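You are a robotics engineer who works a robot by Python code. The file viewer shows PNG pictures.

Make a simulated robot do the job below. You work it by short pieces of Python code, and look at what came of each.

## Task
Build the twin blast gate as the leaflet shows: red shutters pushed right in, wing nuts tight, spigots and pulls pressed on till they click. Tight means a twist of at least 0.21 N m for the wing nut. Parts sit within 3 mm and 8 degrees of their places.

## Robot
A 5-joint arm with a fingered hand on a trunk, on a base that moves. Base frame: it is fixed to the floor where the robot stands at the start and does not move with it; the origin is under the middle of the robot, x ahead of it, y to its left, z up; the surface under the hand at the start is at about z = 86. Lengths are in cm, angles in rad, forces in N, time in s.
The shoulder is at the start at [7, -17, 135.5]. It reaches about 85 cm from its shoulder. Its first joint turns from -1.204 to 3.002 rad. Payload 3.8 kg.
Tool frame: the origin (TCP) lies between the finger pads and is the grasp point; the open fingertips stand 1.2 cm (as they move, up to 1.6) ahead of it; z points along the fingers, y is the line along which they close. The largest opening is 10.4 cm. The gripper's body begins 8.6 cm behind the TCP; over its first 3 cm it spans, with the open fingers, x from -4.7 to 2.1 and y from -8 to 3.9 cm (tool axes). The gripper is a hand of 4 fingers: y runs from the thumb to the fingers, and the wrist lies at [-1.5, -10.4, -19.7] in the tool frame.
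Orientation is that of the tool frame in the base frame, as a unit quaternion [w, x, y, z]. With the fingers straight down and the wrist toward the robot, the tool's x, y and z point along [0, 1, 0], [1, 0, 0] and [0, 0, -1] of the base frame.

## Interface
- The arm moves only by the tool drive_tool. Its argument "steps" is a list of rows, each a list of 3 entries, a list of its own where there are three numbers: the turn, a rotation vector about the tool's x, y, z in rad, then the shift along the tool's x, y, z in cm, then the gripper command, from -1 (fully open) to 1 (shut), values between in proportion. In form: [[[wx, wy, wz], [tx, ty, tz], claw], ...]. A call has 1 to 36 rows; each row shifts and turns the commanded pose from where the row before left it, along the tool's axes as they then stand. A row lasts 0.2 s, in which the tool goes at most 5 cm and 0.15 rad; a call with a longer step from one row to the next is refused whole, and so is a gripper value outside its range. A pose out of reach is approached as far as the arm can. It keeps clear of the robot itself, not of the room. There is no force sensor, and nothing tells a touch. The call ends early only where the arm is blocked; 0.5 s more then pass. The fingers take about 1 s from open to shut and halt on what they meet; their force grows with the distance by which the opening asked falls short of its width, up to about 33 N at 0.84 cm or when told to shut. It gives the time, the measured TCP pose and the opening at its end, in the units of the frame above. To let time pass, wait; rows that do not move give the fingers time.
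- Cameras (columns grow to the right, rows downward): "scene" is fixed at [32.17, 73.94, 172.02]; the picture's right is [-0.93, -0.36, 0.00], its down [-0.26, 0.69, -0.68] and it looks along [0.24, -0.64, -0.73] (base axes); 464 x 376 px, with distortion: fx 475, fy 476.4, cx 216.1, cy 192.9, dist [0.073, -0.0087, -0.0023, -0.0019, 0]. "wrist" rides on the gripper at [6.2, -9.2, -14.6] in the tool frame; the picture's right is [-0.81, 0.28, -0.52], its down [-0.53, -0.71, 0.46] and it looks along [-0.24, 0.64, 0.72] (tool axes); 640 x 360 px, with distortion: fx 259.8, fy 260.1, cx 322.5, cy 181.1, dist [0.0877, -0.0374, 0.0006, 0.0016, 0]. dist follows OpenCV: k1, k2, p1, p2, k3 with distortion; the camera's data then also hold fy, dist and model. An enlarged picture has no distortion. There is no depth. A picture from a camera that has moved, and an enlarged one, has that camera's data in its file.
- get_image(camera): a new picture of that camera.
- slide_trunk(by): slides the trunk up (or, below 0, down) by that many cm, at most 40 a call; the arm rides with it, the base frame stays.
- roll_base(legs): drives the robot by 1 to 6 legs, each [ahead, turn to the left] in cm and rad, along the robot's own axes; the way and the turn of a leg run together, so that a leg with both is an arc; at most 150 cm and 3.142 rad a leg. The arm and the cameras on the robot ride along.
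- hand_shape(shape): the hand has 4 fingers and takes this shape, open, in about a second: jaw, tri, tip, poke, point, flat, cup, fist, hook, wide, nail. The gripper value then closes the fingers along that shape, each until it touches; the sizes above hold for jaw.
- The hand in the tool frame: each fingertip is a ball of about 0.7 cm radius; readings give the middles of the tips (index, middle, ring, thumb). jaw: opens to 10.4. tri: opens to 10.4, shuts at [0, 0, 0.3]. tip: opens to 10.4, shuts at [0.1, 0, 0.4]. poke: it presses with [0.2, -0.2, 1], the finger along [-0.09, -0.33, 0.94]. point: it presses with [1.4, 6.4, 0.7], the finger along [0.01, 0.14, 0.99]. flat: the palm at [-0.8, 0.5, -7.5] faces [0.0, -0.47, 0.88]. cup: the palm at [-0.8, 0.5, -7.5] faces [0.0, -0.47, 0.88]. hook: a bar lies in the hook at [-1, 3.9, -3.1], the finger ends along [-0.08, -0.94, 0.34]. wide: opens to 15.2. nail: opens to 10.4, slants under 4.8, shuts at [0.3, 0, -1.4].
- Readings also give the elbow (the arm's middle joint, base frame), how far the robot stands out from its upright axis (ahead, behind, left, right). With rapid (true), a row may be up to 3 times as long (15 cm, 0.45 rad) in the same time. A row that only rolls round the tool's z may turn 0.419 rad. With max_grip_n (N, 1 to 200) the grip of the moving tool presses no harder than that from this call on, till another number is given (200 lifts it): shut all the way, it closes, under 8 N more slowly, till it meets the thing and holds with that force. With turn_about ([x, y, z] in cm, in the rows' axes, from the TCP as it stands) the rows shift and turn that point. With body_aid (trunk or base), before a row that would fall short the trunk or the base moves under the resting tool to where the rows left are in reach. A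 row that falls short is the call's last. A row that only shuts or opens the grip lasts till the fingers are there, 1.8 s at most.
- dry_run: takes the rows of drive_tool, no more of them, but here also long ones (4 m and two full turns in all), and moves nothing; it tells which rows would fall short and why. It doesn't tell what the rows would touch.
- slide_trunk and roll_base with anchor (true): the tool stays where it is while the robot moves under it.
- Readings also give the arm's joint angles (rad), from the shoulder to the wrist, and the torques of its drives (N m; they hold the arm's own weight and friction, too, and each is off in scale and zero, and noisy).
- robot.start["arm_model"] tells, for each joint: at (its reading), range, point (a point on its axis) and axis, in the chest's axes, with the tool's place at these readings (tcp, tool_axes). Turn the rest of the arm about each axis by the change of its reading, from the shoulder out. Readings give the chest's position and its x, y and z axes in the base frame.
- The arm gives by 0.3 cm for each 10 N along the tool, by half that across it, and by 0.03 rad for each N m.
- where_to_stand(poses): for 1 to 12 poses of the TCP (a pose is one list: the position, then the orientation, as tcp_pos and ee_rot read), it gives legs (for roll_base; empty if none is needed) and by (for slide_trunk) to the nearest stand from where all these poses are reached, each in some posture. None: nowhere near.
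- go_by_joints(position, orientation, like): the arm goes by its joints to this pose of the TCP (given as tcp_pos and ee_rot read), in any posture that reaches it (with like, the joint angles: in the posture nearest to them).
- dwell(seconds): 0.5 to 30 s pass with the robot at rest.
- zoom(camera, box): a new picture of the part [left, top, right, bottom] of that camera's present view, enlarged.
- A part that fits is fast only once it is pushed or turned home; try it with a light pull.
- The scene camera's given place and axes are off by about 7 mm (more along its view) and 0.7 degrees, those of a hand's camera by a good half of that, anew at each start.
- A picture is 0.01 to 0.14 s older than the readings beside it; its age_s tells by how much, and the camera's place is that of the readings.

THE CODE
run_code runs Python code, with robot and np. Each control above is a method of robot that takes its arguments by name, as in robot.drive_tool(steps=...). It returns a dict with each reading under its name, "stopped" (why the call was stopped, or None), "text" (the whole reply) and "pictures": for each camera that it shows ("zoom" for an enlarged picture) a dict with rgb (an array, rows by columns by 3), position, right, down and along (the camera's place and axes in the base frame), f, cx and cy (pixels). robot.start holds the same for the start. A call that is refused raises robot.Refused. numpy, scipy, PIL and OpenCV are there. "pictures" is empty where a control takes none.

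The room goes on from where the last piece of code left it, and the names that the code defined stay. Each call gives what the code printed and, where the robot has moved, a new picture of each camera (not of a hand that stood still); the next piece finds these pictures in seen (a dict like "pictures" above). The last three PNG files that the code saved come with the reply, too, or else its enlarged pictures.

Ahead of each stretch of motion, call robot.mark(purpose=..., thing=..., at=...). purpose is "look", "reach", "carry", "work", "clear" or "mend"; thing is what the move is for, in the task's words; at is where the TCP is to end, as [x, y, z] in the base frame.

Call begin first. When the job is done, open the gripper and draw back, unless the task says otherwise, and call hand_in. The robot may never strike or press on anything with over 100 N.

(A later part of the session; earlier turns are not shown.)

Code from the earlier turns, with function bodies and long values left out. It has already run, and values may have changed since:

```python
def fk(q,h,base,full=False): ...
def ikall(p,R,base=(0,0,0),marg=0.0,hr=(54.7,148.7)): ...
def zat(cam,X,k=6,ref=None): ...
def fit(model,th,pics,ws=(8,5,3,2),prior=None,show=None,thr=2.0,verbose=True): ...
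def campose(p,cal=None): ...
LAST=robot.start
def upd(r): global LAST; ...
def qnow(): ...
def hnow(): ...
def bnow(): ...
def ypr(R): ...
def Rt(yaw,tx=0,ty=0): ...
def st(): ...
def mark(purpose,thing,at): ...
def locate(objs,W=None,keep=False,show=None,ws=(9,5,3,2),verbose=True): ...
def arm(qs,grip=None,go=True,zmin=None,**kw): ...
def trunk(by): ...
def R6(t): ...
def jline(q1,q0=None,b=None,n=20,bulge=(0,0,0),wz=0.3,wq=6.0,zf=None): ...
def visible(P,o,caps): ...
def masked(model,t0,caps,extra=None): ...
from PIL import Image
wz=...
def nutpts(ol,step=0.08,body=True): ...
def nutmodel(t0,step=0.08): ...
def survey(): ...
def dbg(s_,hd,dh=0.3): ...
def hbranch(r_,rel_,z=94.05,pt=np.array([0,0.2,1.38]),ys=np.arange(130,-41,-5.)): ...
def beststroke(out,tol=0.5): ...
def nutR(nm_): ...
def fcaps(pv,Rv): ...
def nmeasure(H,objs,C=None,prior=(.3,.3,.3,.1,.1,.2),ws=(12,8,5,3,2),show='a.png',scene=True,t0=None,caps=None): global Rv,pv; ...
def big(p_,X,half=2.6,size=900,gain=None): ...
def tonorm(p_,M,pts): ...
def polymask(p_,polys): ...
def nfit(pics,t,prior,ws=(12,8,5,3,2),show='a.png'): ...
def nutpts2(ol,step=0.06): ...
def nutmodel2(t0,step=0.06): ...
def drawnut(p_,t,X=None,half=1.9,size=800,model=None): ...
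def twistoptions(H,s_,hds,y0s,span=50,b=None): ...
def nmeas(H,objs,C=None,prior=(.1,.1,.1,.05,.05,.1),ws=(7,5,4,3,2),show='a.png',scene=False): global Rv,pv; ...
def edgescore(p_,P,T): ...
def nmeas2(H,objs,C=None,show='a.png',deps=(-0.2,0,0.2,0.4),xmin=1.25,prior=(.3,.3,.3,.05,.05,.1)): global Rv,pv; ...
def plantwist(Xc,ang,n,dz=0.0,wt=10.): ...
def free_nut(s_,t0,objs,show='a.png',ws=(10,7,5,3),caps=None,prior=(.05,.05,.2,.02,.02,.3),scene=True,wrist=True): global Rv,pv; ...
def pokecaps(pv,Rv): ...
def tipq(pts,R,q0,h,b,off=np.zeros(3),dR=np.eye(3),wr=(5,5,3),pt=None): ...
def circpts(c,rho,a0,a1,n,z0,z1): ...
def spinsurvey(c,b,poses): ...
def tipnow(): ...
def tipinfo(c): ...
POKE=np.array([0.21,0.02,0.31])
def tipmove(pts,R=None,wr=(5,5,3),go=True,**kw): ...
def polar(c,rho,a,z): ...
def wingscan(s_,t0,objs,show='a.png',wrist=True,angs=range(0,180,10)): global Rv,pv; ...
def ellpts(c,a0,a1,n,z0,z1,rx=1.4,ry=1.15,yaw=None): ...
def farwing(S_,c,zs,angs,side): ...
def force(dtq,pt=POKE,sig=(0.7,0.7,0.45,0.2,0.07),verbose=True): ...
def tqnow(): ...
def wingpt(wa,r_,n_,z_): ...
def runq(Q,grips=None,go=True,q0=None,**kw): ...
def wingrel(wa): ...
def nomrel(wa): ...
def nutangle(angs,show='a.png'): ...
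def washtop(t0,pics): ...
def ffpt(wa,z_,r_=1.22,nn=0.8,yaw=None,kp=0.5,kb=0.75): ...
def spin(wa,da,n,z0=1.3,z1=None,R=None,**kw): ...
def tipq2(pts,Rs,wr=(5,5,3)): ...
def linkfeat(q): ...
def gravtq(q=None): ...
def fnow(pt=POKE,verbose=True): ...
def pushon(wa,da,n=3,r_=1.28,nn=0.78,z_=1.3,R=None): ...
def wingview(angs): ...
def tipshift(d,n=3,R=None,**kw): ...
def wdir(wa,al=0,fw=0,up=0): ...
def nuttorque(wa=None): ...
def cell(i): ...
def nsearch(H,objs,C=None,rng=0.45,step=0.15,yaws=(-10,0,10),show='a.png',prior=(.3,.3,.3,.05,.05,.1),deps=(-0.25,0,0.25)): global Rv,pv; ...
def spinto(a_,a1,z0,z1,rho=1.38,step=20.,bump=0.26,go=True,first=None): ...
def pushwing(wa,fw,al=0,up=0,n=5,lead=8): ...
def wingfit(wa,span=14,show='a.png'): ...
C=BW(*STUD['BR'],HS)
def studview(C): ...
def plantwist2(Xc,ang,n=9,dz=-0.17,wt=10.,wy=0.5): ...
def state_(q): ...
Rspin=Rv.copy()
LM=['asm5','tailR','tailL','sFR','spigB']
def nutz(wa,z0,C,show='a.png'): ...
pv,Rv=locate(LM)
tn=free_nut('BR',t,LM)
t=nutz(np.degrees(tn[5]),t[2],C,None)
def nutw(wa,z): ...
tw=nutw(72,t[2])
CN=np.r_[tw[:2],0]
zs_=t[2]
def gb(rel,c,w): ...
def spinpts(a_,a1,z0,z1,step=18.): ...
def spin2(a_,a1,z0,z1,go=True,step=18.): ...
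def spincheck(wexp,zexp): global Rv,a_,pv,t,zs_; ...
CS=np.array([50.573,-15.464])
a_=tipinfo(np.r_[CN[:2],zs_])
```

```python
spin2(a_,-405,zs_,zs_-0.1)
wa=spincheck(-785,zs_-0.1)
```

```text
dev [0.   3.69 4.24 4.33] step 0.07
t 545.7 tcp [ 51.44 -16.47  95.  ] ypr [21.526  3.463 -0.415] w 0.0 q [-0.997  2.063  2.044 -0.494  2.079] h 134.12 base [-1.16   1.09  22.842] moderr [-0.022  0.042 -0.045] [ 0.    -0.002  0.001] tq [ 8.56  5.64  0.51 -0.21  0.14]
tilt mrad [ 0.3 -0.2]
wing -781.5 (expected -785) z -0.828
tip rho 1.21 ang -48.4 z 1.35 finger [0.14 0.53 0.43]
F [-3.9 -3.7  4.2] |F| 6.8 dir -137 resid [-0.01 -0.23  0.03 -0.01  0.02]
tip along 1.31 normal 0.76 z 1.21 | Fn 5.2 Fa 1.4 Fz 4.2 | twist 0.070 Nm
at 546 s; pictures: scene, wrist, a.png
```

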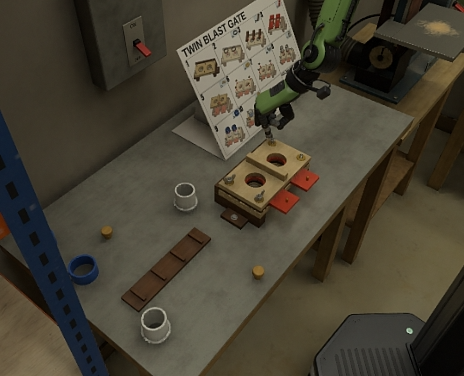

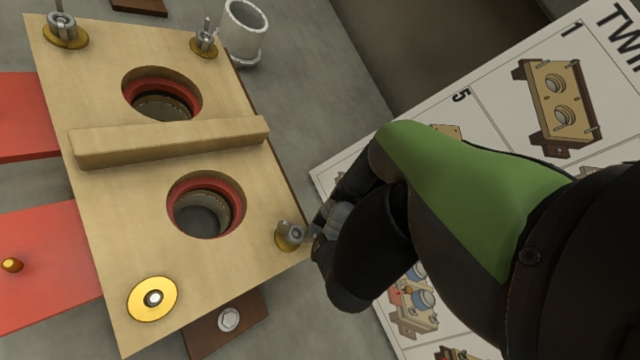

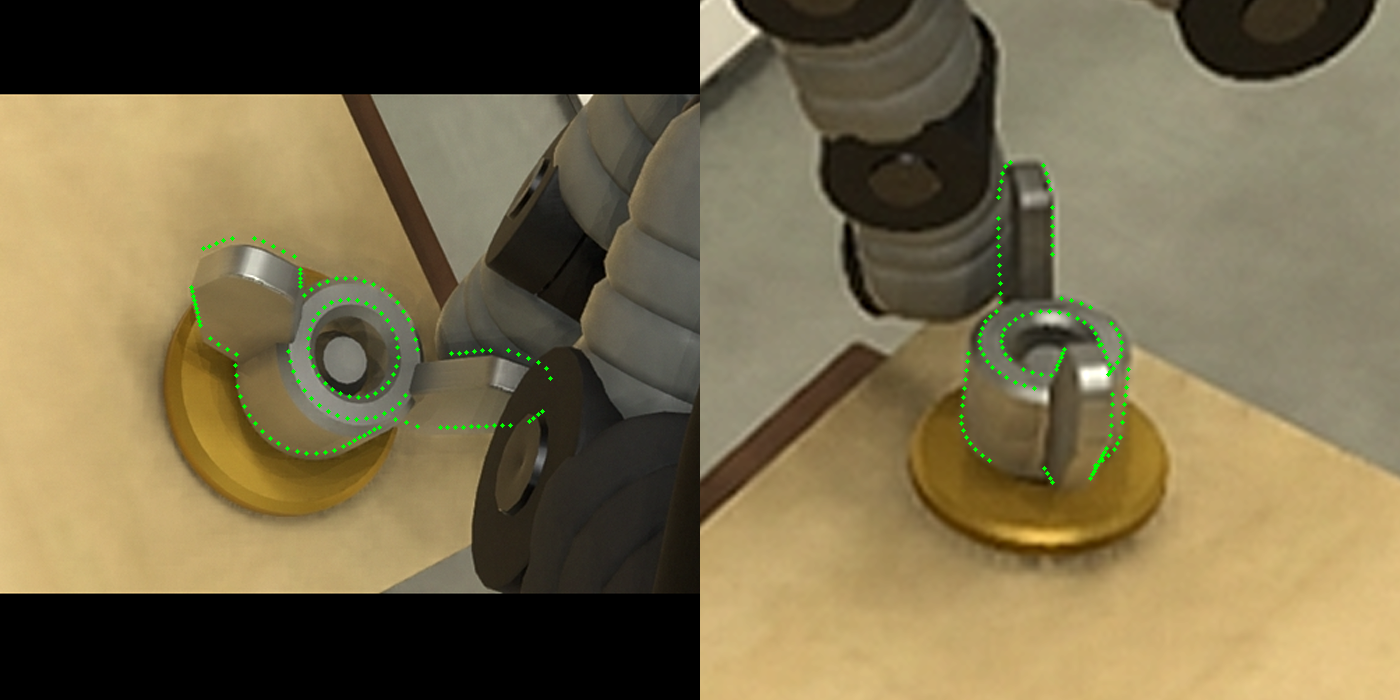

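```python
prev=spinpts(-40.2,-405,zs_+0.1,zs_)[-1];bias=0.5*(tipnow()-prev);print(bias)
pts=spinpts(a_,-588,zs_,zs_-0.15)+bias
mark('work','wing nut',pts[-1]-Rv@POKE);tipmove(pts,R=Rspin);st()
wa=spincheck(-1330,zs_-0.15)
```

```text
[-0.087  0.036  0.026]
dev [0.   3.76 4.31 4.48] step 0.07
t 552.2 tcp [ 49.37 -14.38  94.68] ypr [19.246  5.492 -1.37 ] w 0.0 q [-1.059  2.196  2.119 -0.609  2.234] h 134.19 base [-1.3    1.14  22.855] moderr [-0.006  0.017 -0.047] [-0.001 -0.001 -0.003] tq [10.11  5.69 -0.1  -0.57  0.32]
tilt mrad [-0.3 -0.2]
wing -1337.2 (expected -1330) z -0.960
tip rho 1.55 ang 132.8 z 0.94 finger [ 0.28 -0.2   0.27]
F [ 1.8  1.1 -0.7] |F| 2.2 dir 30 resid [-0.49  0.22  0.25 -0.11  0.06]
tip along 1.39 normal 1.00 z 1.00 | Fn 2.0 Fa 0.6 Fz -0.7 | twist 0.029 Nm
at 552 s; pictures: scene, wrist, a.png
```

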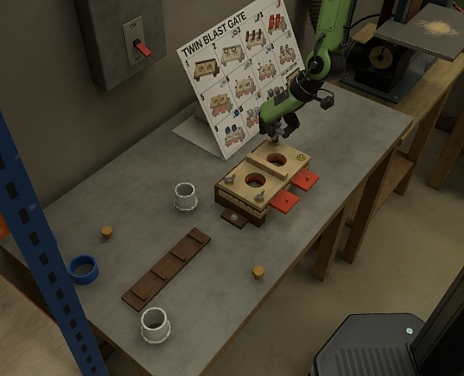

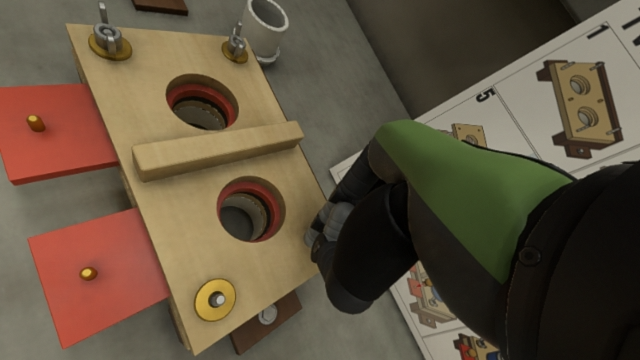

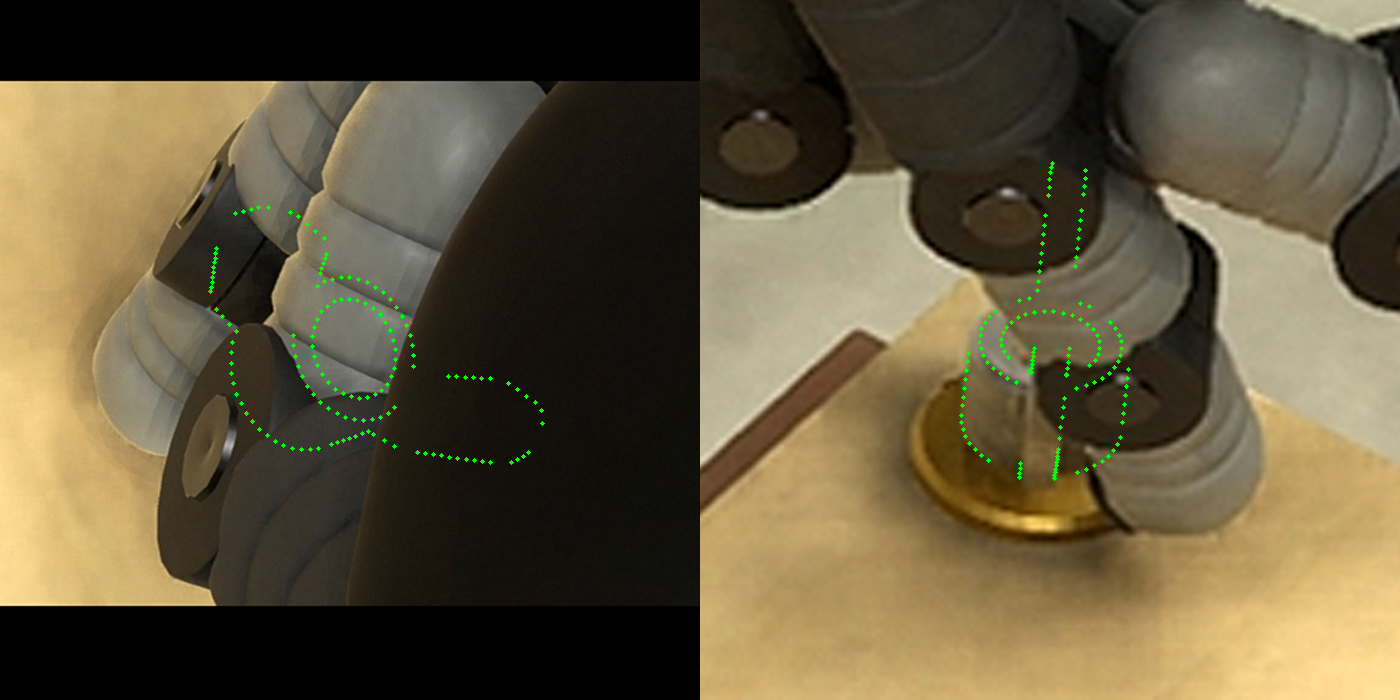

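```python
wa=105.0;zs_=C[2]-0.97
X=wingpt(wa,1.15,1.1,1.1);off=pv-fk(qnow(),hnow(),bnow())[0]
for yw in (60,66,72):
    R_=Rt(yw);q,h=min(ikall(X-R_@POKE-off,R_,bnow(),marg=0.05,hr=(100,148.3)),key=lambda x:np.linalg.norm(x[0]-qnow()));print(yw,q.round(2),round(h,2),hnow())
    n_=8;y0_=ypr(Rv)[0];Q,D=tipq2([X]*n_,[Rt(y0_+(yw-y0_)*s,0,0) for s in np.linspace(0,1,n_+1)[1:]])
    print('  in place',[ypr(fk(q_,hnow(),bnow())[1]).round(0).tolist() for q_ in Q[1::2]],np.abs(np.diff(np.vstack([qnow(),Q]),axis=0)).max().round(2))
    Q=jline(q,n=8,wz=0.05,wq=2.)
    print('  rising',[(fk(q_,hnow(),bnow())[0]+off+fk(q_,hnow(),bnow())[1]@POKE-X).round(2).tolist() for q_ in Q[1::2]])
```

```text
60 [-0.89  1.91  1.95  0.02  1.39] 132.69 134.19
  in place [[27.0, 6.0, -1.0], [37.0, 8.0, -0.0], [46.0, 9.0, -1.0], [55.0, 10.0, -2.0]] 0.1
  rising [[0.21, 0.23, 0.18], [0.13, 0.15, 0.59], [0.06, 0.07, 1.03], [-0.0, -0.0, 1.5]]
66 [-0.89  1.94  1.91  0.11  1.33] 132.39 134.19
  in place [[29.0, 7.0, -1.0], [40.0, 8.0, -1.0], [50.0, 10.0, -1.0], [61.0, 11.0, -2.0]] 0.11
  rising [[0.21, 0.23, 0.11], [0.13, 0.15, 0.53], [0.05, 0.07, 1.1], [-0.0, -0.0, 1.8]]
72 [-0.9   1.96  1.88  0.21  1.27] 132.0 134.19
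  in place [[30.0, 7.0, -1.0], [42.0, 8.0, -1.0], [54.0, 10.0, -2.0], [67.0, 12.0, -3.0]] 0.12
  rising [[0.21, 0.23, 0.03], [0.12, 0.15, 0.5], [0.05, 0.07, 1.22], [-0.0, -0.01, 2.19]]
at 552 s; pictures: none, as the robot has not moved
```

```python
R_=Rt(66);q,h=min(ikall(X-R_@POKE-off,R_,bnow(),marg=0.05,hr=(100,148.3)),key=lambda x:np.linalg.norm(x[0]-qnow()))
Q=jline(q,n=8,wz=0.05,wq=2.);mark('work','wing nut',X-R_@POKE)
arm(Q);st()
LM=['asm5','tailR','tailL','sFR','board']
pv,Rv=locate(LM,verbose=False);o_=nomrel(wa)
if abs(o_[0]-1.15)<0.3 and 0.85<o_[1]<1.45:
    trunk(1.1-o_[2]);st()
    CN=np.r_[C[:2]+[0.0,-0.03],0]
    pv,Rv=locate(LM,verbose=False);wa=wingfit(wa,8);nuttorque(wa);nomrel(wa)
```

```text
t 554.5 tcp [ 49.3  -14.76  96.64] ypr [65.762  0.2   -0.16 ] w 0.0 q [-0.895  1.939  1.913  0.11   1.333] h 134.22 base [-1.13   1.24  22.849] moderr [-0.109 -0.19  -0.043] [-0.001  0.001 -0.002] tq [ 8.3   8.27 -0.21  0.26  0.31]
unloaded tip along 1.09 normal 1.19 z 3.09
t 555.4 tcp [ 49.32 -14.86  94.5 ] ypr [65.626  0.176 -0.273] w 0.0 q [-0.895  1.939  1.913  0.108  1.335] h 132.13 base [-1.36   1.17  22.849] moderr [ 0.111 -0.2   -0.088] [-0.001 -0.001 -0.002] tq [ 8.01  8.32 -0.19  0.24  0.29]
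wing 111.8 z -0.963
F [-0.9 -1.3  1.2] |F| 2.0 dir -126 resid [-0.26  0.62 -0.1  -0.    0.05]
tip along 1.37 normal 1.10 z 1.14 | Fn -1.3 Fa -0.8 Fz 1.2 | twist -0.019 Nm
unloaded tip along 1.33 normal 1.13 z 1.06
at 555 s; pictures: scene, wrist, a.png
```

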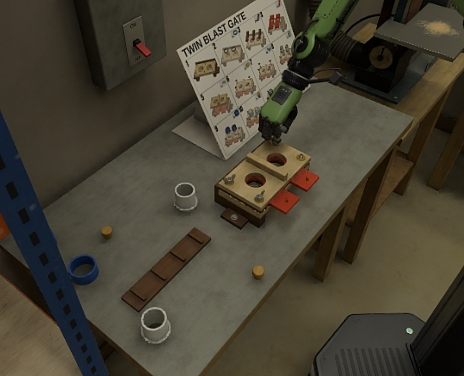

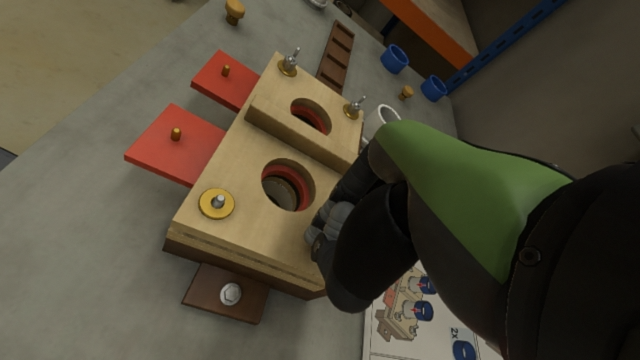

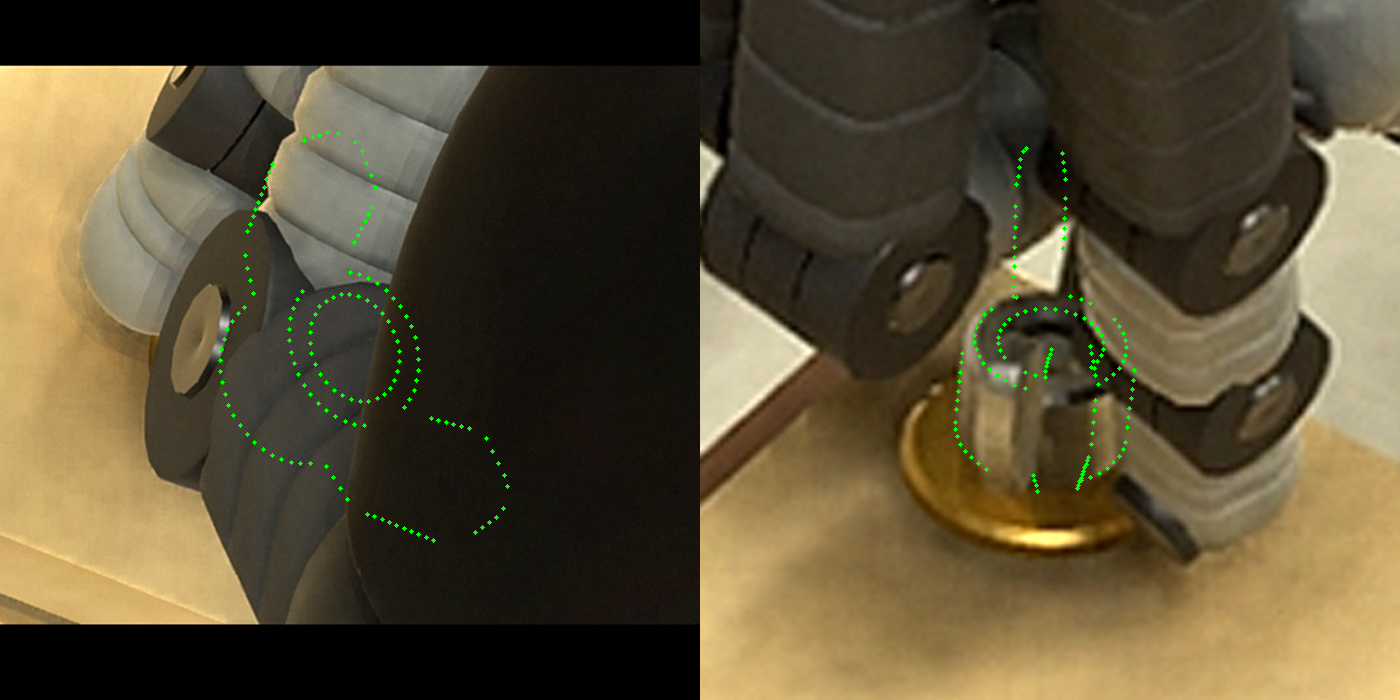

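```python
mark('work','wing nut',wingpt(55,1.1,0.7,1.1)-Rv@POKE)
pts=[wingpt(f_,r_,n_,z_) for f_,r_,n_,z_ in ((100,1.2,0.95,1.1),(95,1.22,0.8,1.1),(88,1.22,0.6,1.08),(82,1.2,0.35,1.05),(76,1.2,0.0,1.02))]
tipmove(pts,R=Rv);st()
pv,Rv=locate(LM,verbose=False);wa=wingfit(80,16);nuttorque(wa);print(LAST['fingertips'][0])
```

```text
dev [0.   8.09 1.31 5.  ] step 0.07
t 556.9 tcp [ 50.81 -14.03  94.59] ypr [60.326  7.972 -2.586] w 0.0 q [-0.955  2.142  1.927 -0.031  1.555] h 132.15 base [-1.34   1.13  22.862] moderr [-0.032  0.134  0.021] [-0.001 -0.001 -0.001] tq [11.06  6.93 -3.1  -1.04  0.03]
wing 87.1 z -0.967
F [ 4.3 -2.3 -0.4] |F| 4.9 dir -28 resid [-0.06  0.24 -0.05  0.02 -0.01]
tip along 1.27 normal 0.18 z 1.17 | Fn 4.4 Fa -2.0 Fz -0.4 | twist 0.053 Nm
[0.33, -0.18, 0.24]
at 557 s; pictures: scene, wrist, a.png
```

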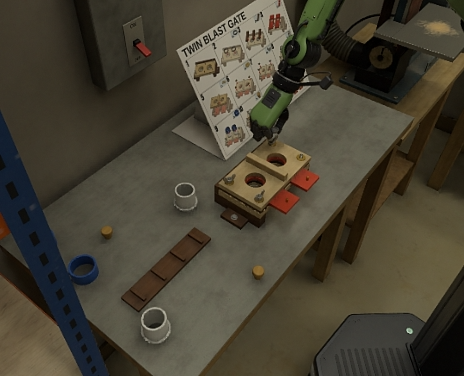

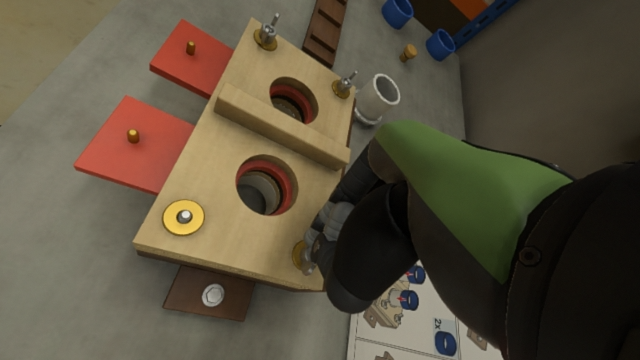

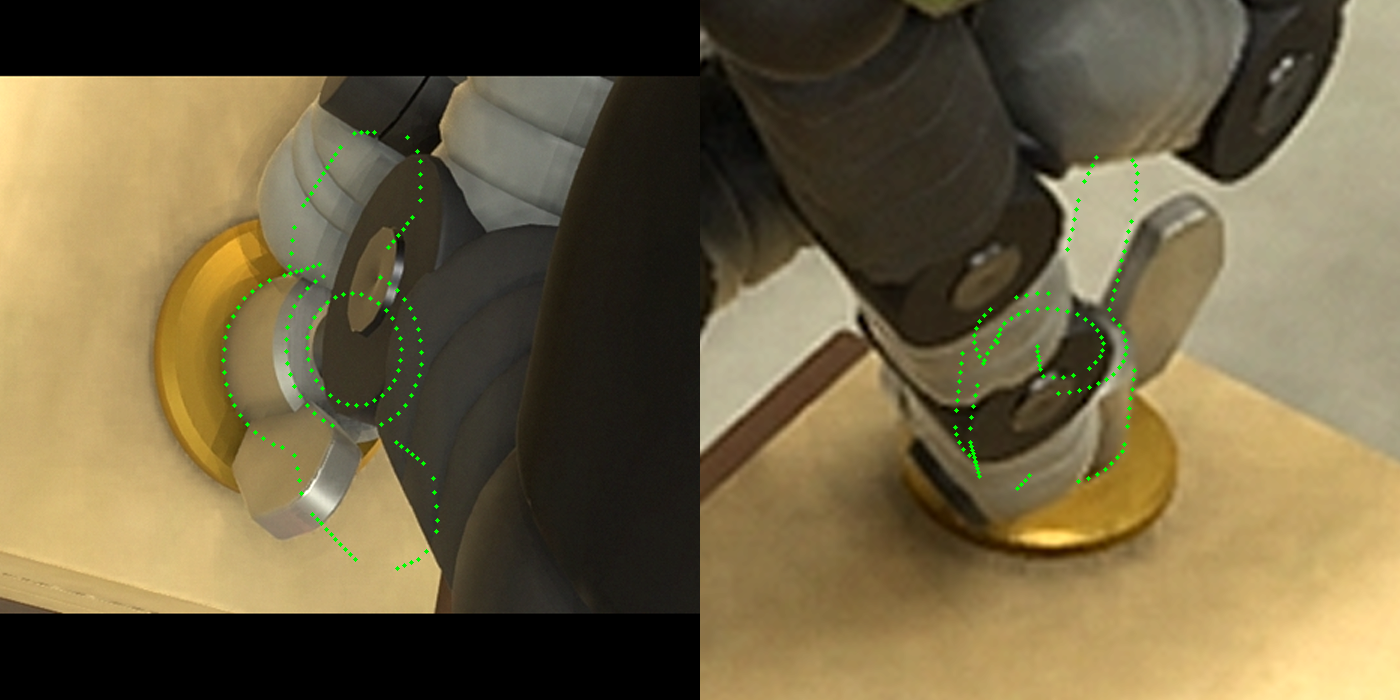

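```python
wa=wingfit(55,16);nuttorque(wa);nomrel(wa)
```

```text
wing 51.4 z -0.981
F [ 4.3 -2.3 -0.4] |F| 4.9 dir -28 resid [-0.06  0.24 -0.05  0.02 -0.01]
tip along 0.93 normal 0.88 z 1.17 | Fn 4.8 Fa 0.9 Fz -0.4 | twist 0.046 Nm
unloaded tip along 1.13 normal 0.79 z 1.08
at 557 s; pictures: a.png
```

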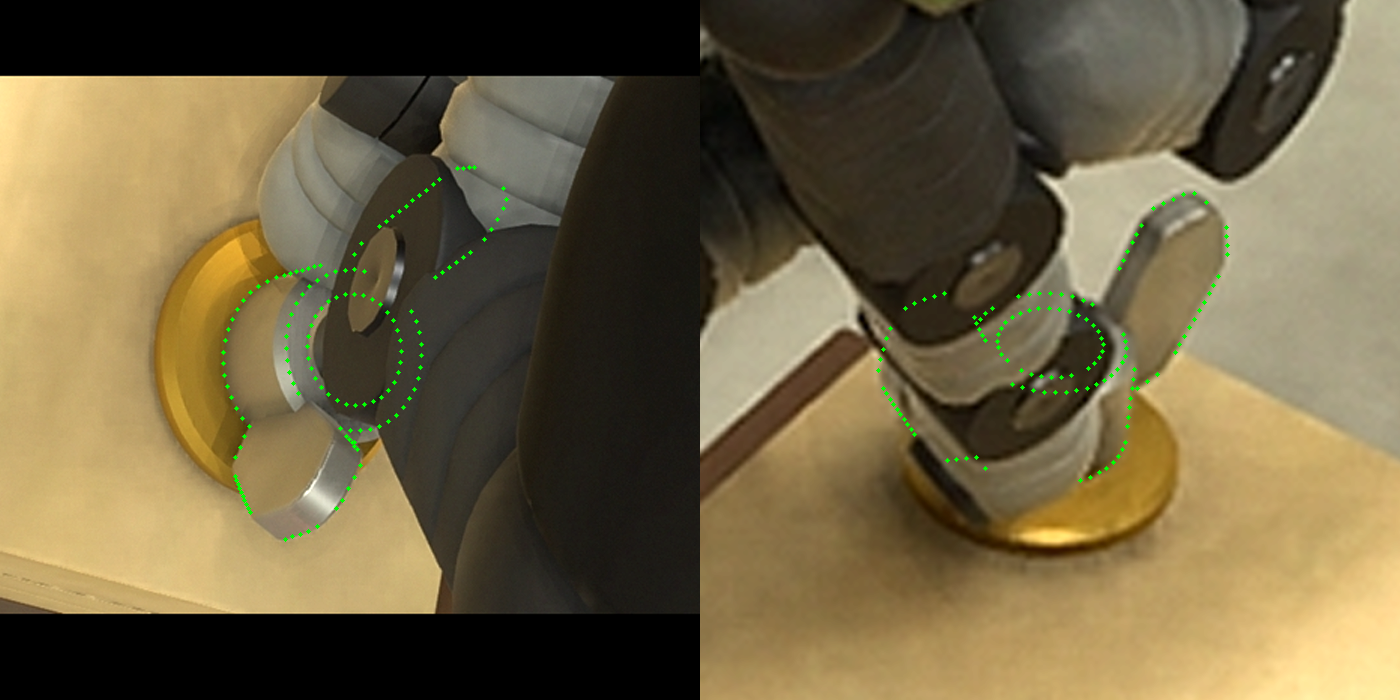

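```python
pts=[wingpt(f_,r_,n_,z_) for f_,r_,n_,z_ in ((44,1.15,0.78,1.08),(37,1.15,0.75,1.08),(30,1.15,0.72,1.08),(23,1.15,0.68,1.08))]
Q,D=tipq2(pts,[Rt(y_) for y_ in (56,52,48,44)]);print(D.round(1).T,np.abs(np.diff(np.vstack([qnow(),Q]),axis=0)).max(1).round(2),[ypr(fk(q_,hnow(),bnow())[1]).round(0).tolist() for q_ in Q])
if np.abs(np.diff(np.vstack([qnow(),Q]),axis=0)).max()<0.2:
    runq(Q);st()
    pv,Rv=locate(LM,verbose=False);wa=wingfit(33,18);nuttorque(wa);nomrel(wa);print(LAST['fingertips'][0])
```

```text
[[ 0.   0.   0.   0. ]
 [ 6.2  5.5  4.6  3.8]
 [-2.6 -2.9 -3.1 -3.1]
 [ 4.   3.6  3.1  2.5]] [0.12 0.05 0.05 0.04] [[52.0, 7.0, -2.0], [48.0, 6.0, -1.0], [45.0, 6.0, -1.0], [41.0, 5.0, -1.0]]
Traceback (most recent call last):
  File "code411", line 4, in <module>
    runq(Q);st()
    ~~~~^^^
  File "code317", line 8, in runq
    assert max(np.linalg.norm(r_[0]) for r_ in rows)<0.15
           ^^^^^^^^^^^^^^^^^^^^^^^^^^^^^^^^^^^^^^^^^^^^^^
AssertionError
at 557 s; pictures: none, as the robot has not moved
```

```python
pts=[wingpt(f_,r_,n_,z_) for f_,r_,n_,z_ in ((46,1.15,0.78,1.08),(40,1.15,0.76,1.08),(34,1.15,0.74,1.08),(28,1.15,0.71,1.08),(23,1.15,0.68,1.08))]
Q,D=tipq2(pts,[Rt(y_) for y_ in (61,57,53,49,45)])
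runq(Q);st()
pv,Rv=locate(LM,verbose=False);wa=wingfit(33,18);nuttorque(wa);nomrel(wa);print(LAST['fingertips'][0])
```

```text
t 558.5 tcp [ 51.81 -14.63  94.58] ypr [42.637  5.066 -0.72 ] w 0.0 q [-0.941  2.084  1.97  -0.202  1.787] h 132.18 base [-1.2    1.11  22.849] moderr [ 0.023  0.098 -0.002] [ 0.001 -0.001 -0.002] tq [ 9.96  6.72 -0.51 -0.13  0.15]
wing 21.2 z -0.979
F [-2.8 -4.4  5.6] |F| 7.6 dir -122 resid [-0.01  0.05  0.04 -0.01 -0.  ]
tip along 1.97 normal 0.50 z 0.76 | Fn 3.1 Fa -4.2 Fz 5.6 | twist 0.055 Nm
unloaded tip along 1.28 normal 0.41 z 0.96
[0.04, 0.71, 0.45]
at 558 s; pictures: scene, wrist, a.png
```

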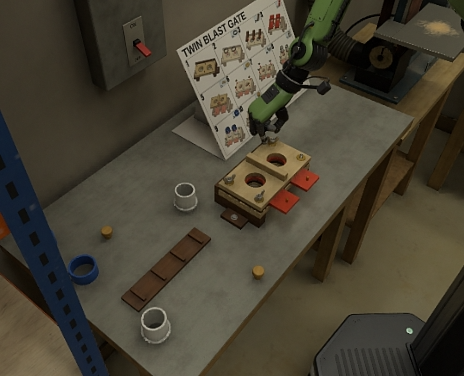

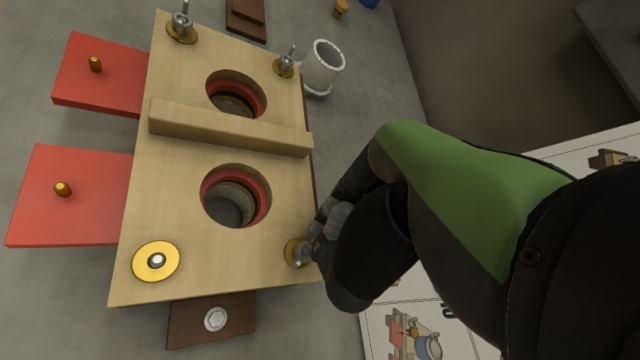

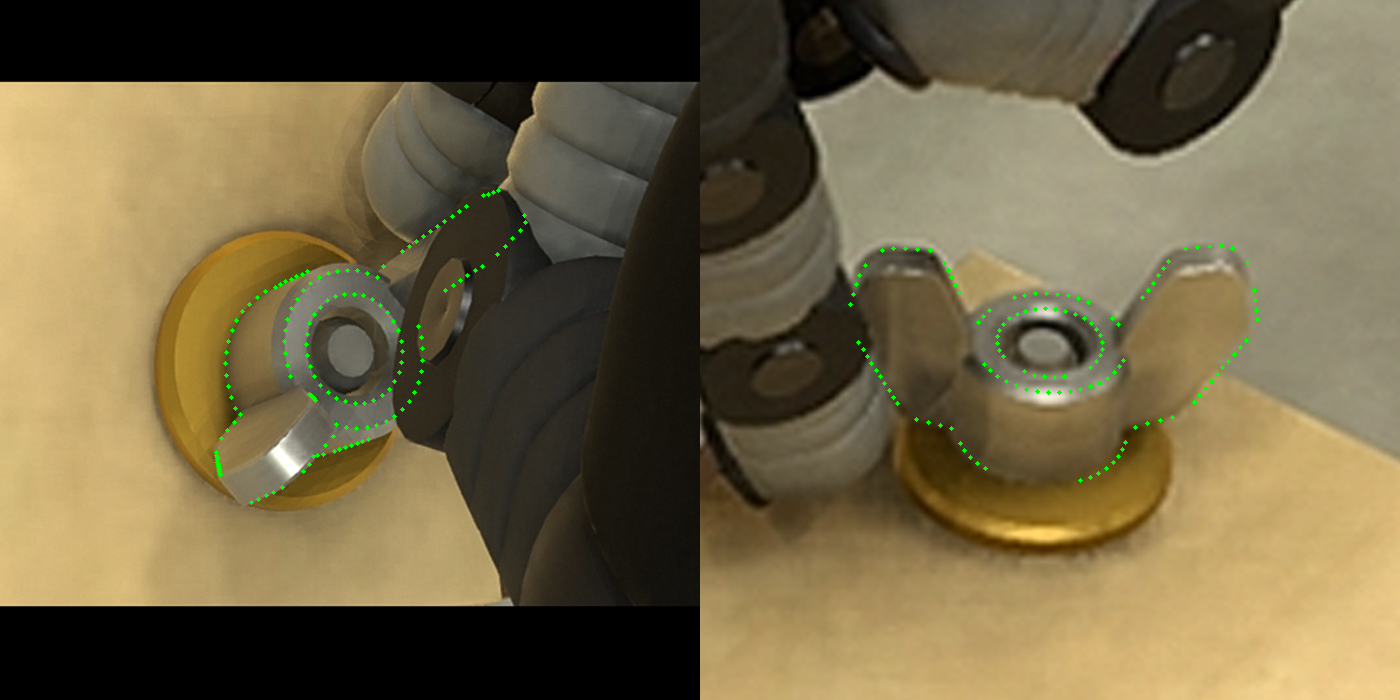

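```python
X=wingpt(wa,0.95,1.0,1.25);off=pv-fk(qnow(),hnow(),bnow())[0]
for yw in (0,8,16):
    R_=Rt(yw);o=ikall(X-R_@POKE-off,R_,bnow(),marg=0.05,hr=(100,148.3));print(yw,[(q.round(2),round(h,2)) for q,h in o],hnow())
way=[wingpt(wa,1.25,0.8,1.05),wingpt(wa,1.1,1.05,1.2),wingpt(wa,1.0,1.1,1.25)]+[wingpt(wa,0.95,1.05,1.25)]*4
Q,D=tipq2(way,[Rt(y_) for y_ in (42,37,31,25,19,14,10)]);print(D.round(1).T,np.abs(np.diff(np.vstack([qnow(),Q]),axis=0)).max(1).round(2),[ypr(fk(q_,hnow(),bnow())[1]).round(0).tolist() for q_ in Q],Q[-1])
```

```text
0 [] 132.18
8 [(array([-1.06,  2.22,  2.16, -0.78,  2.44]), np.float64(133.06))] 132.18
16 [(array([-0.97,  2.11,  2.15, -0.67,  2.2 ]), np.float64(131.93))] 132.18
[[ 0.   0.   0.   0.   0.   0.   0. ]
 [ 3.4  2.1  1.3  0.8  0.5  0.  -0.4]
 [-3.1 -2.7 -2.2 -1.6 -0.9 -0.1  0.6]
 [ 2.2  1.2  0.7  0.6  0.4  0.  -0.6]] [0.06 0.07 0.09 0.1  0.12 0.1  0.07] [[40.0, 5.0, -1.0], [36.0, 4.0, -0.0], [30.0, 3.0, -0.0], [25.0, 2.0, -0.0], [19.0, 1.0, -0.0], [14.0, 0.0, -0.0], [11.0, -1.0, -0.0]] [-1.014  2.168  2.174 -0.761  2.341]
at 558 s; pictures: none, as the robot has not moved
```

```python
Q,D=tipq2(way,[Rt(y_) for y_ in (42,37,31,26,21,16,13)])
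mark('work','wing nut',way[-1]-Rt(13)@POKE)
runq(Q);st()
LM=['asm5','tailR','sFR','spigB']
pv,Rv=locate(LM,verbose=False);wa=wingfit(wa,8);tw=nutw(wa,zs_);CN=np.r_[tw[:2],0];nuttorque(wa);nomrel(wa);print(LAST['fingertips'][0])
```

```text
t 560.4 tcp [ 51.08 -14.2   94.82] ypr [12.913 -0.125 -0.34 ] w 0.0 q [-1.004  2.159  2.162 -0.721  2.299] h 132.18 base [-1.18   1.1   22.849] moderr [-0.132  0.07  -0.041] [-0.001 -0.001  0.   ] tq [ 9.43  6.29 -0.12 -0.36  0.31]
wing 21.1 z -0.942
wrist nut [-0.126  0.037 -0.97 ] wing 21.0
F [ 2.3  1.8 -3.1] |F| 4.3 dir 38 resid [-0.25  0.29  0.08 -0.04  0.02]
tip along 1.02 normal 1.23 z 1.39 | Fn -0.9 Fa 2.8 Fz -3.1 | twist -0.005 Nm
unloaded tip along 1.06 normal 1.08 z 1.39
[0.35, -0.04, 0.31]
at 560 s; pictures: scene, wrist, a.png
```

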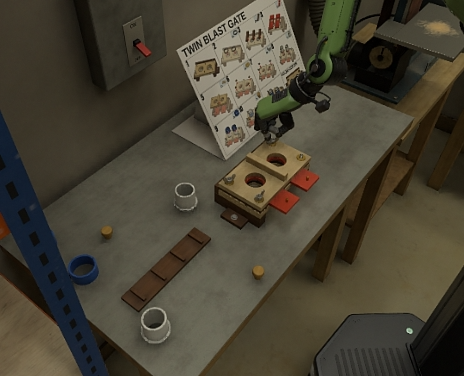

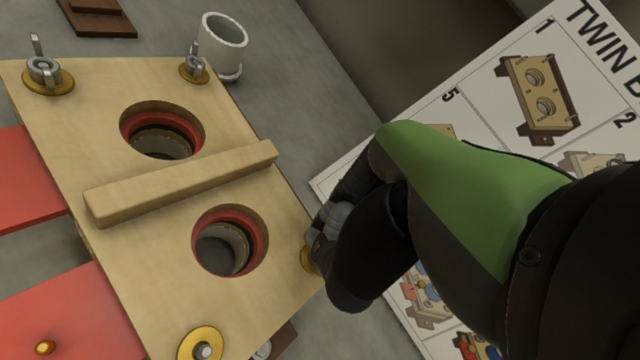

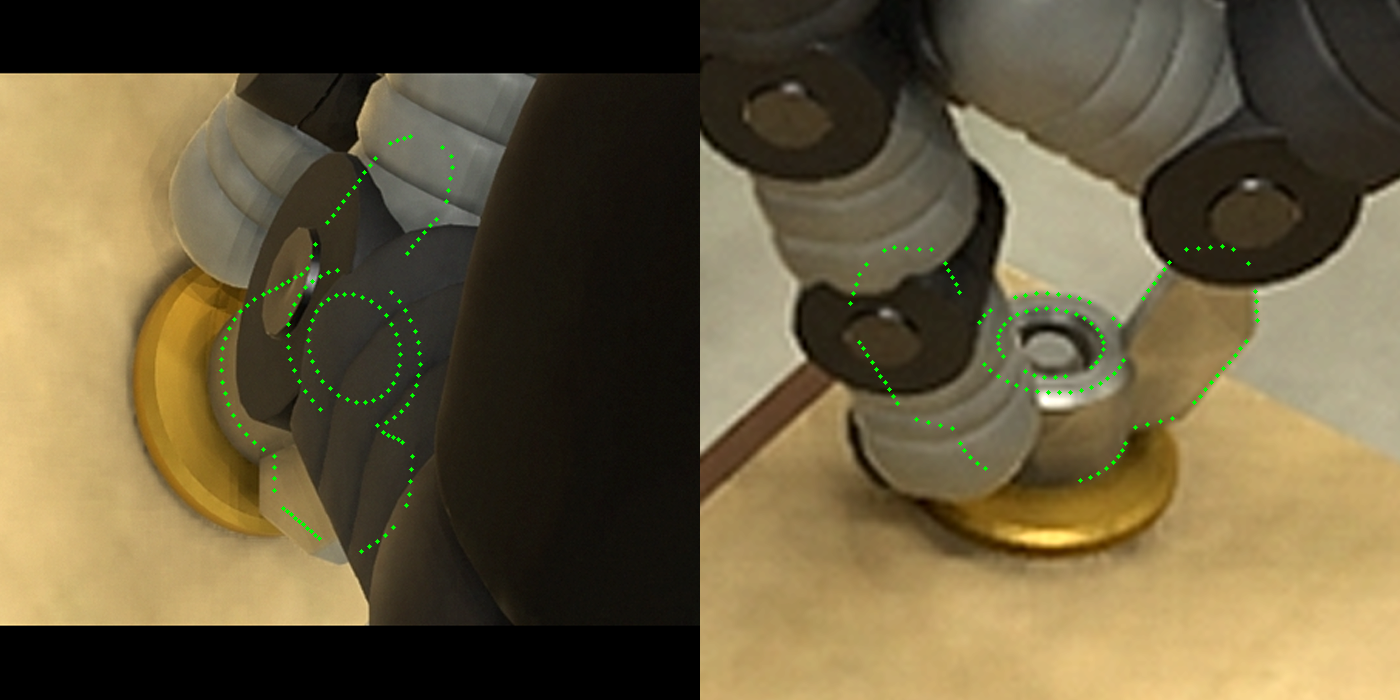

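```python
def wingfit(wa,span=14,show='a.png'):
    X=np.r_[CN[:2],zs_+0.9];pics=[wz(locate.W,X,6),zat('scene',X,6)];cp=pokecaps(pv,Rv);best=[];cs=[CN[:2],CS[:2]]
    pics[0].pop('mask',None)
    for a in np.arange(wa-span,wa+span+.1,1.):
        sc=[]
        for p_,c_ in zip(pics,cs):
            t=np.r_[c_,zs_,0,0,np.radians(a)];o_=campose(p_)[0];P,T=nutpts(R6(t).T@(o_-t[:3]),0.05,body=False);P=P@R6(t).T+t[:3];T=T@R6(t).T;k_=visible(P,o_,cp)
            sc.append(edgescore(p_,P[k_],T[k_]) if k_.sum()>10 else 0)
        best.append((a,*sc))
    best=np.array(best);a=best[np.argmax(best[:,1]+best[:,2]),0]
    if show: Image.fromarray(np.hstack([drawnut(p_,np.r_[c_,zs_,0,0,np.radians(a)],half=2.8,size=700,model=nutmodel) for p_,c_ in zip(pics,cs)])).save(show)
    print('wing %.1f (wrist %.0f scene %.0f)'%(a,best[np.argmax(best[:,1]),0],best[np.argmax(best[:,2]),0]));return a
pts=[wingpt(f_,r_,n_,z_) for f_,r_,n_,z_ in ((20,1.0,0.85,1.3),(14,0.98,0.75,1.25),(7,0.95,0.7,1.25),(0,0.95,0.65,1.25))]
tipmove(pts,R=Rv);st()
pv,Rv=locate(LM,verbose=False);wa=wingfit(5,20);nuttorque(wa);nomrel(wa);print(LAST['fingertips'][0])
```

```text
dev [0.   0.1  0.19 0.13] step 0.01
t 561.7 tcp [ 51.36 -14.91  94.63] ypr [12.914 -0.214 -0.269] w 0.0 q [-0.993  2.119  2.143 -0.696  2.258] h 132.1 base [-1.31   1.18  22.868] moderr [-0.062 -0.004 -0.009] [-0.002  0.    -0.002] tq [ 8.41  4.63 -1.08 -0.79 -0.04]
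wing -5.0 (wrist -5 scene -4)
F [-0.6 -5.4 -1.6] |F| 5.6 dir -96 resid [ 0.54 -0.47 -0.18  0.09 -0.05]
tip along 0.97 normal 0.86 z 1.18 | Fn 5.4 Fa -0.1 Fz -1.6 | twist 0.052 Nm
unloaded tip along 0.87 normal 0.80 z 1.18
[0.24, 0.13, 0.31]
at 562 s; pictures: scene, wrist, a.png
```

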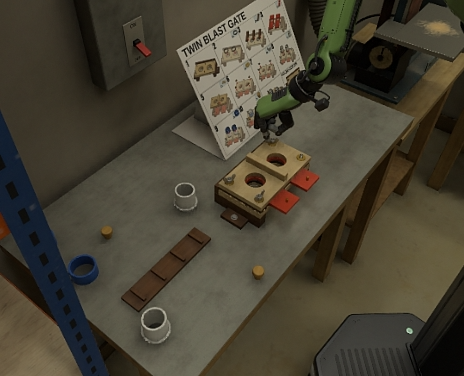

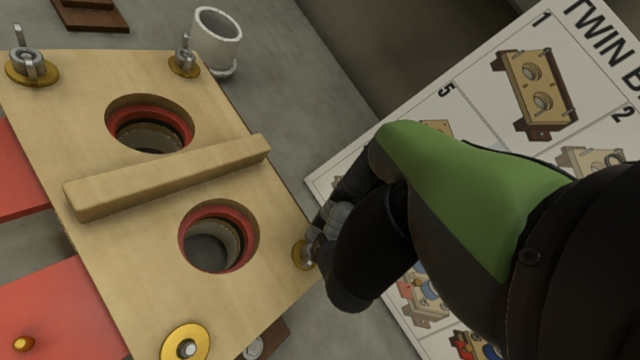

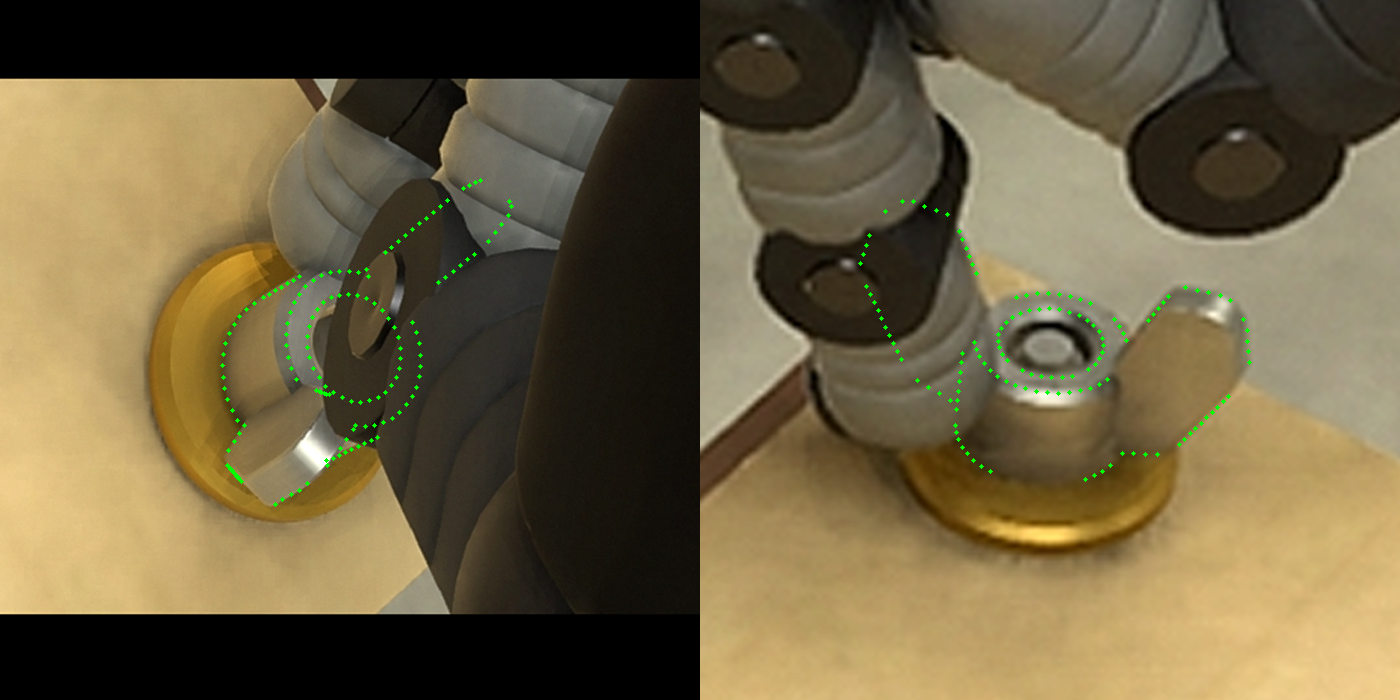

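```python
Rspin=Rv.copy();a_=tipinfo(np.r_[CN[:2],zs_])
pts=[polar(CN,r_,an_,zs_+z_) for r_,an_,z_ in ((1.14,22,1.3),(1.16,5,1.35),(1.22,-13,1.35),(1.3,-32,1.32),(1.35,-52,1.3),(1.36,-72,1.28))]
mark('work','wing nut',pts[-1]-Rv@POKE);tipmove(pts,R=Rspin);st()
pv,Rv=locate(LM,verbose=False);wa=wingfit(-60,50);nuttorque(wa);nomrel(wa);print(LAST['fingertips'][0])
```

```text
tip rho 1.18 ang 37.4 z 1.18 finger [0.24 0.13 0.31]
dev [0.   0.41 2.82 0.41] step 0.04
t 563.9 tcp [ 51.11 -17.36  94.64] ypr [12.614 -3.169 -0.839] w 0.0 q [-0.927  1.922  2.161 -0.726  2.051] h 132.15 base [-1.07   1.04  22.816] moderr [-0.142 -0.049 -0.107] [ 0.003 -0.    -0.001] tq [7.71 7.05 2.01 0.16 0.32]
wing -57.0 (wrist -40 scene -55)
F [-2.6  1.   2.2] |F| 3.5 dir 159 resid [-0.01 -0.31  0.02 -0.01  0.02]
tip along 1.77 normal -0.63 z 1.31 | Fn 1.6 Fa -2.2 Fz 2.2 | twist 0.025 Nm
unloaded tip along 1.93 normal -0.41 z 1.22
[0.28, -0.24, 0.2]
at 564 s; pictures: scene, wrist, a.png
```

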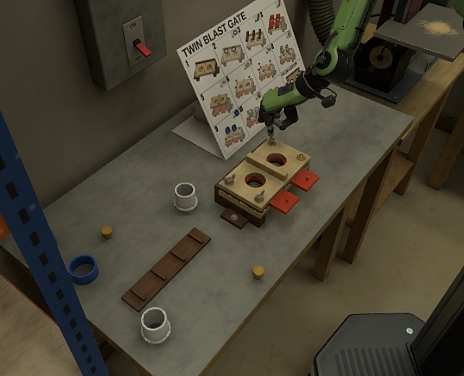

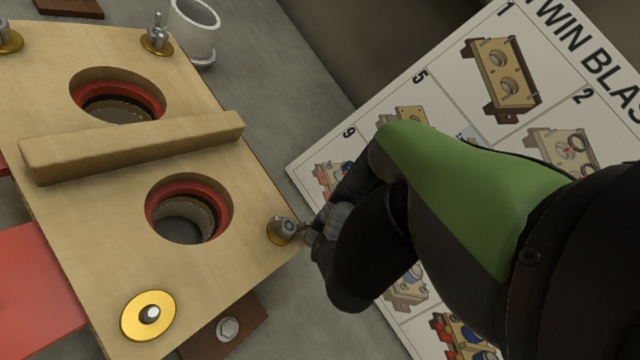

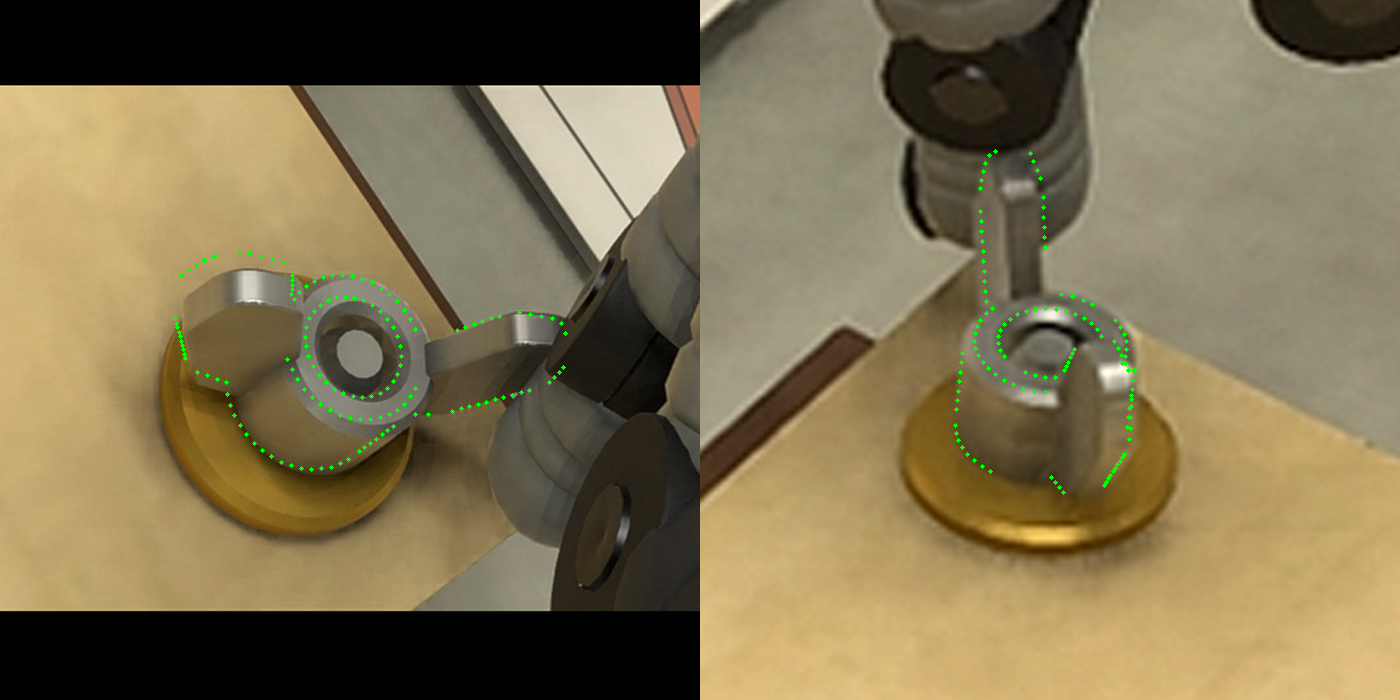

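```python
pts=[polar(CN,r_,an_,zs_+z_) for r_,an_,z_ in ((1.85,-97,1.27),(1.62,-120,1.28),(1.48,-143,1.28),(1.42,-165,1.25),(1.42,-185,1.2),(1.45,-202,1.15),(1.5,-216,1.1),(1.54,-229,1.08))]
mark('work','wing nut',pts[-1]-Rv@POKE);tipmove(pts,R=Rspin);st()
pv,Rv=locate(LM,verbose=False);wa=wingfit(112,22);nuttorque(wa);nomrel(wa);print(LAST['fingertips'][0])
```

```text
dev [0.   0.22 3.62 1.04] step 0.05
t 565.9 tcp [ 49.09 -14.11  94.65] ypr [12.823  0.34  -0.125] w 0.0 q [-1.004  2.126  2.225 -0.78   2.267] h 132.04 base [-1.3    1.15  22.837] moderr [ 0.009 -0.102 -0.014] [ 0.002  0.002 -0.001] tq [10.    6.42 -0.29 -0.66  0.35]
wing 129.0 (wrist 123 scene 128)
F [ 3.4  1.8 -1.1] |F| 4.0 dir 27 resid [-0.32  0.17  0.08 -0.05  0.04]
tip along 2.23 normal 0.23 z 1.14 | Fn 3.8 Fa -0.8 Fz -1.1 | twist 0.083 Nm
unloaded tip along 2.06 normal 0.03 z 1.03
[0.28, -0.24, 0.2]
at 566 s; pictures: scene, wrist, a.png
```

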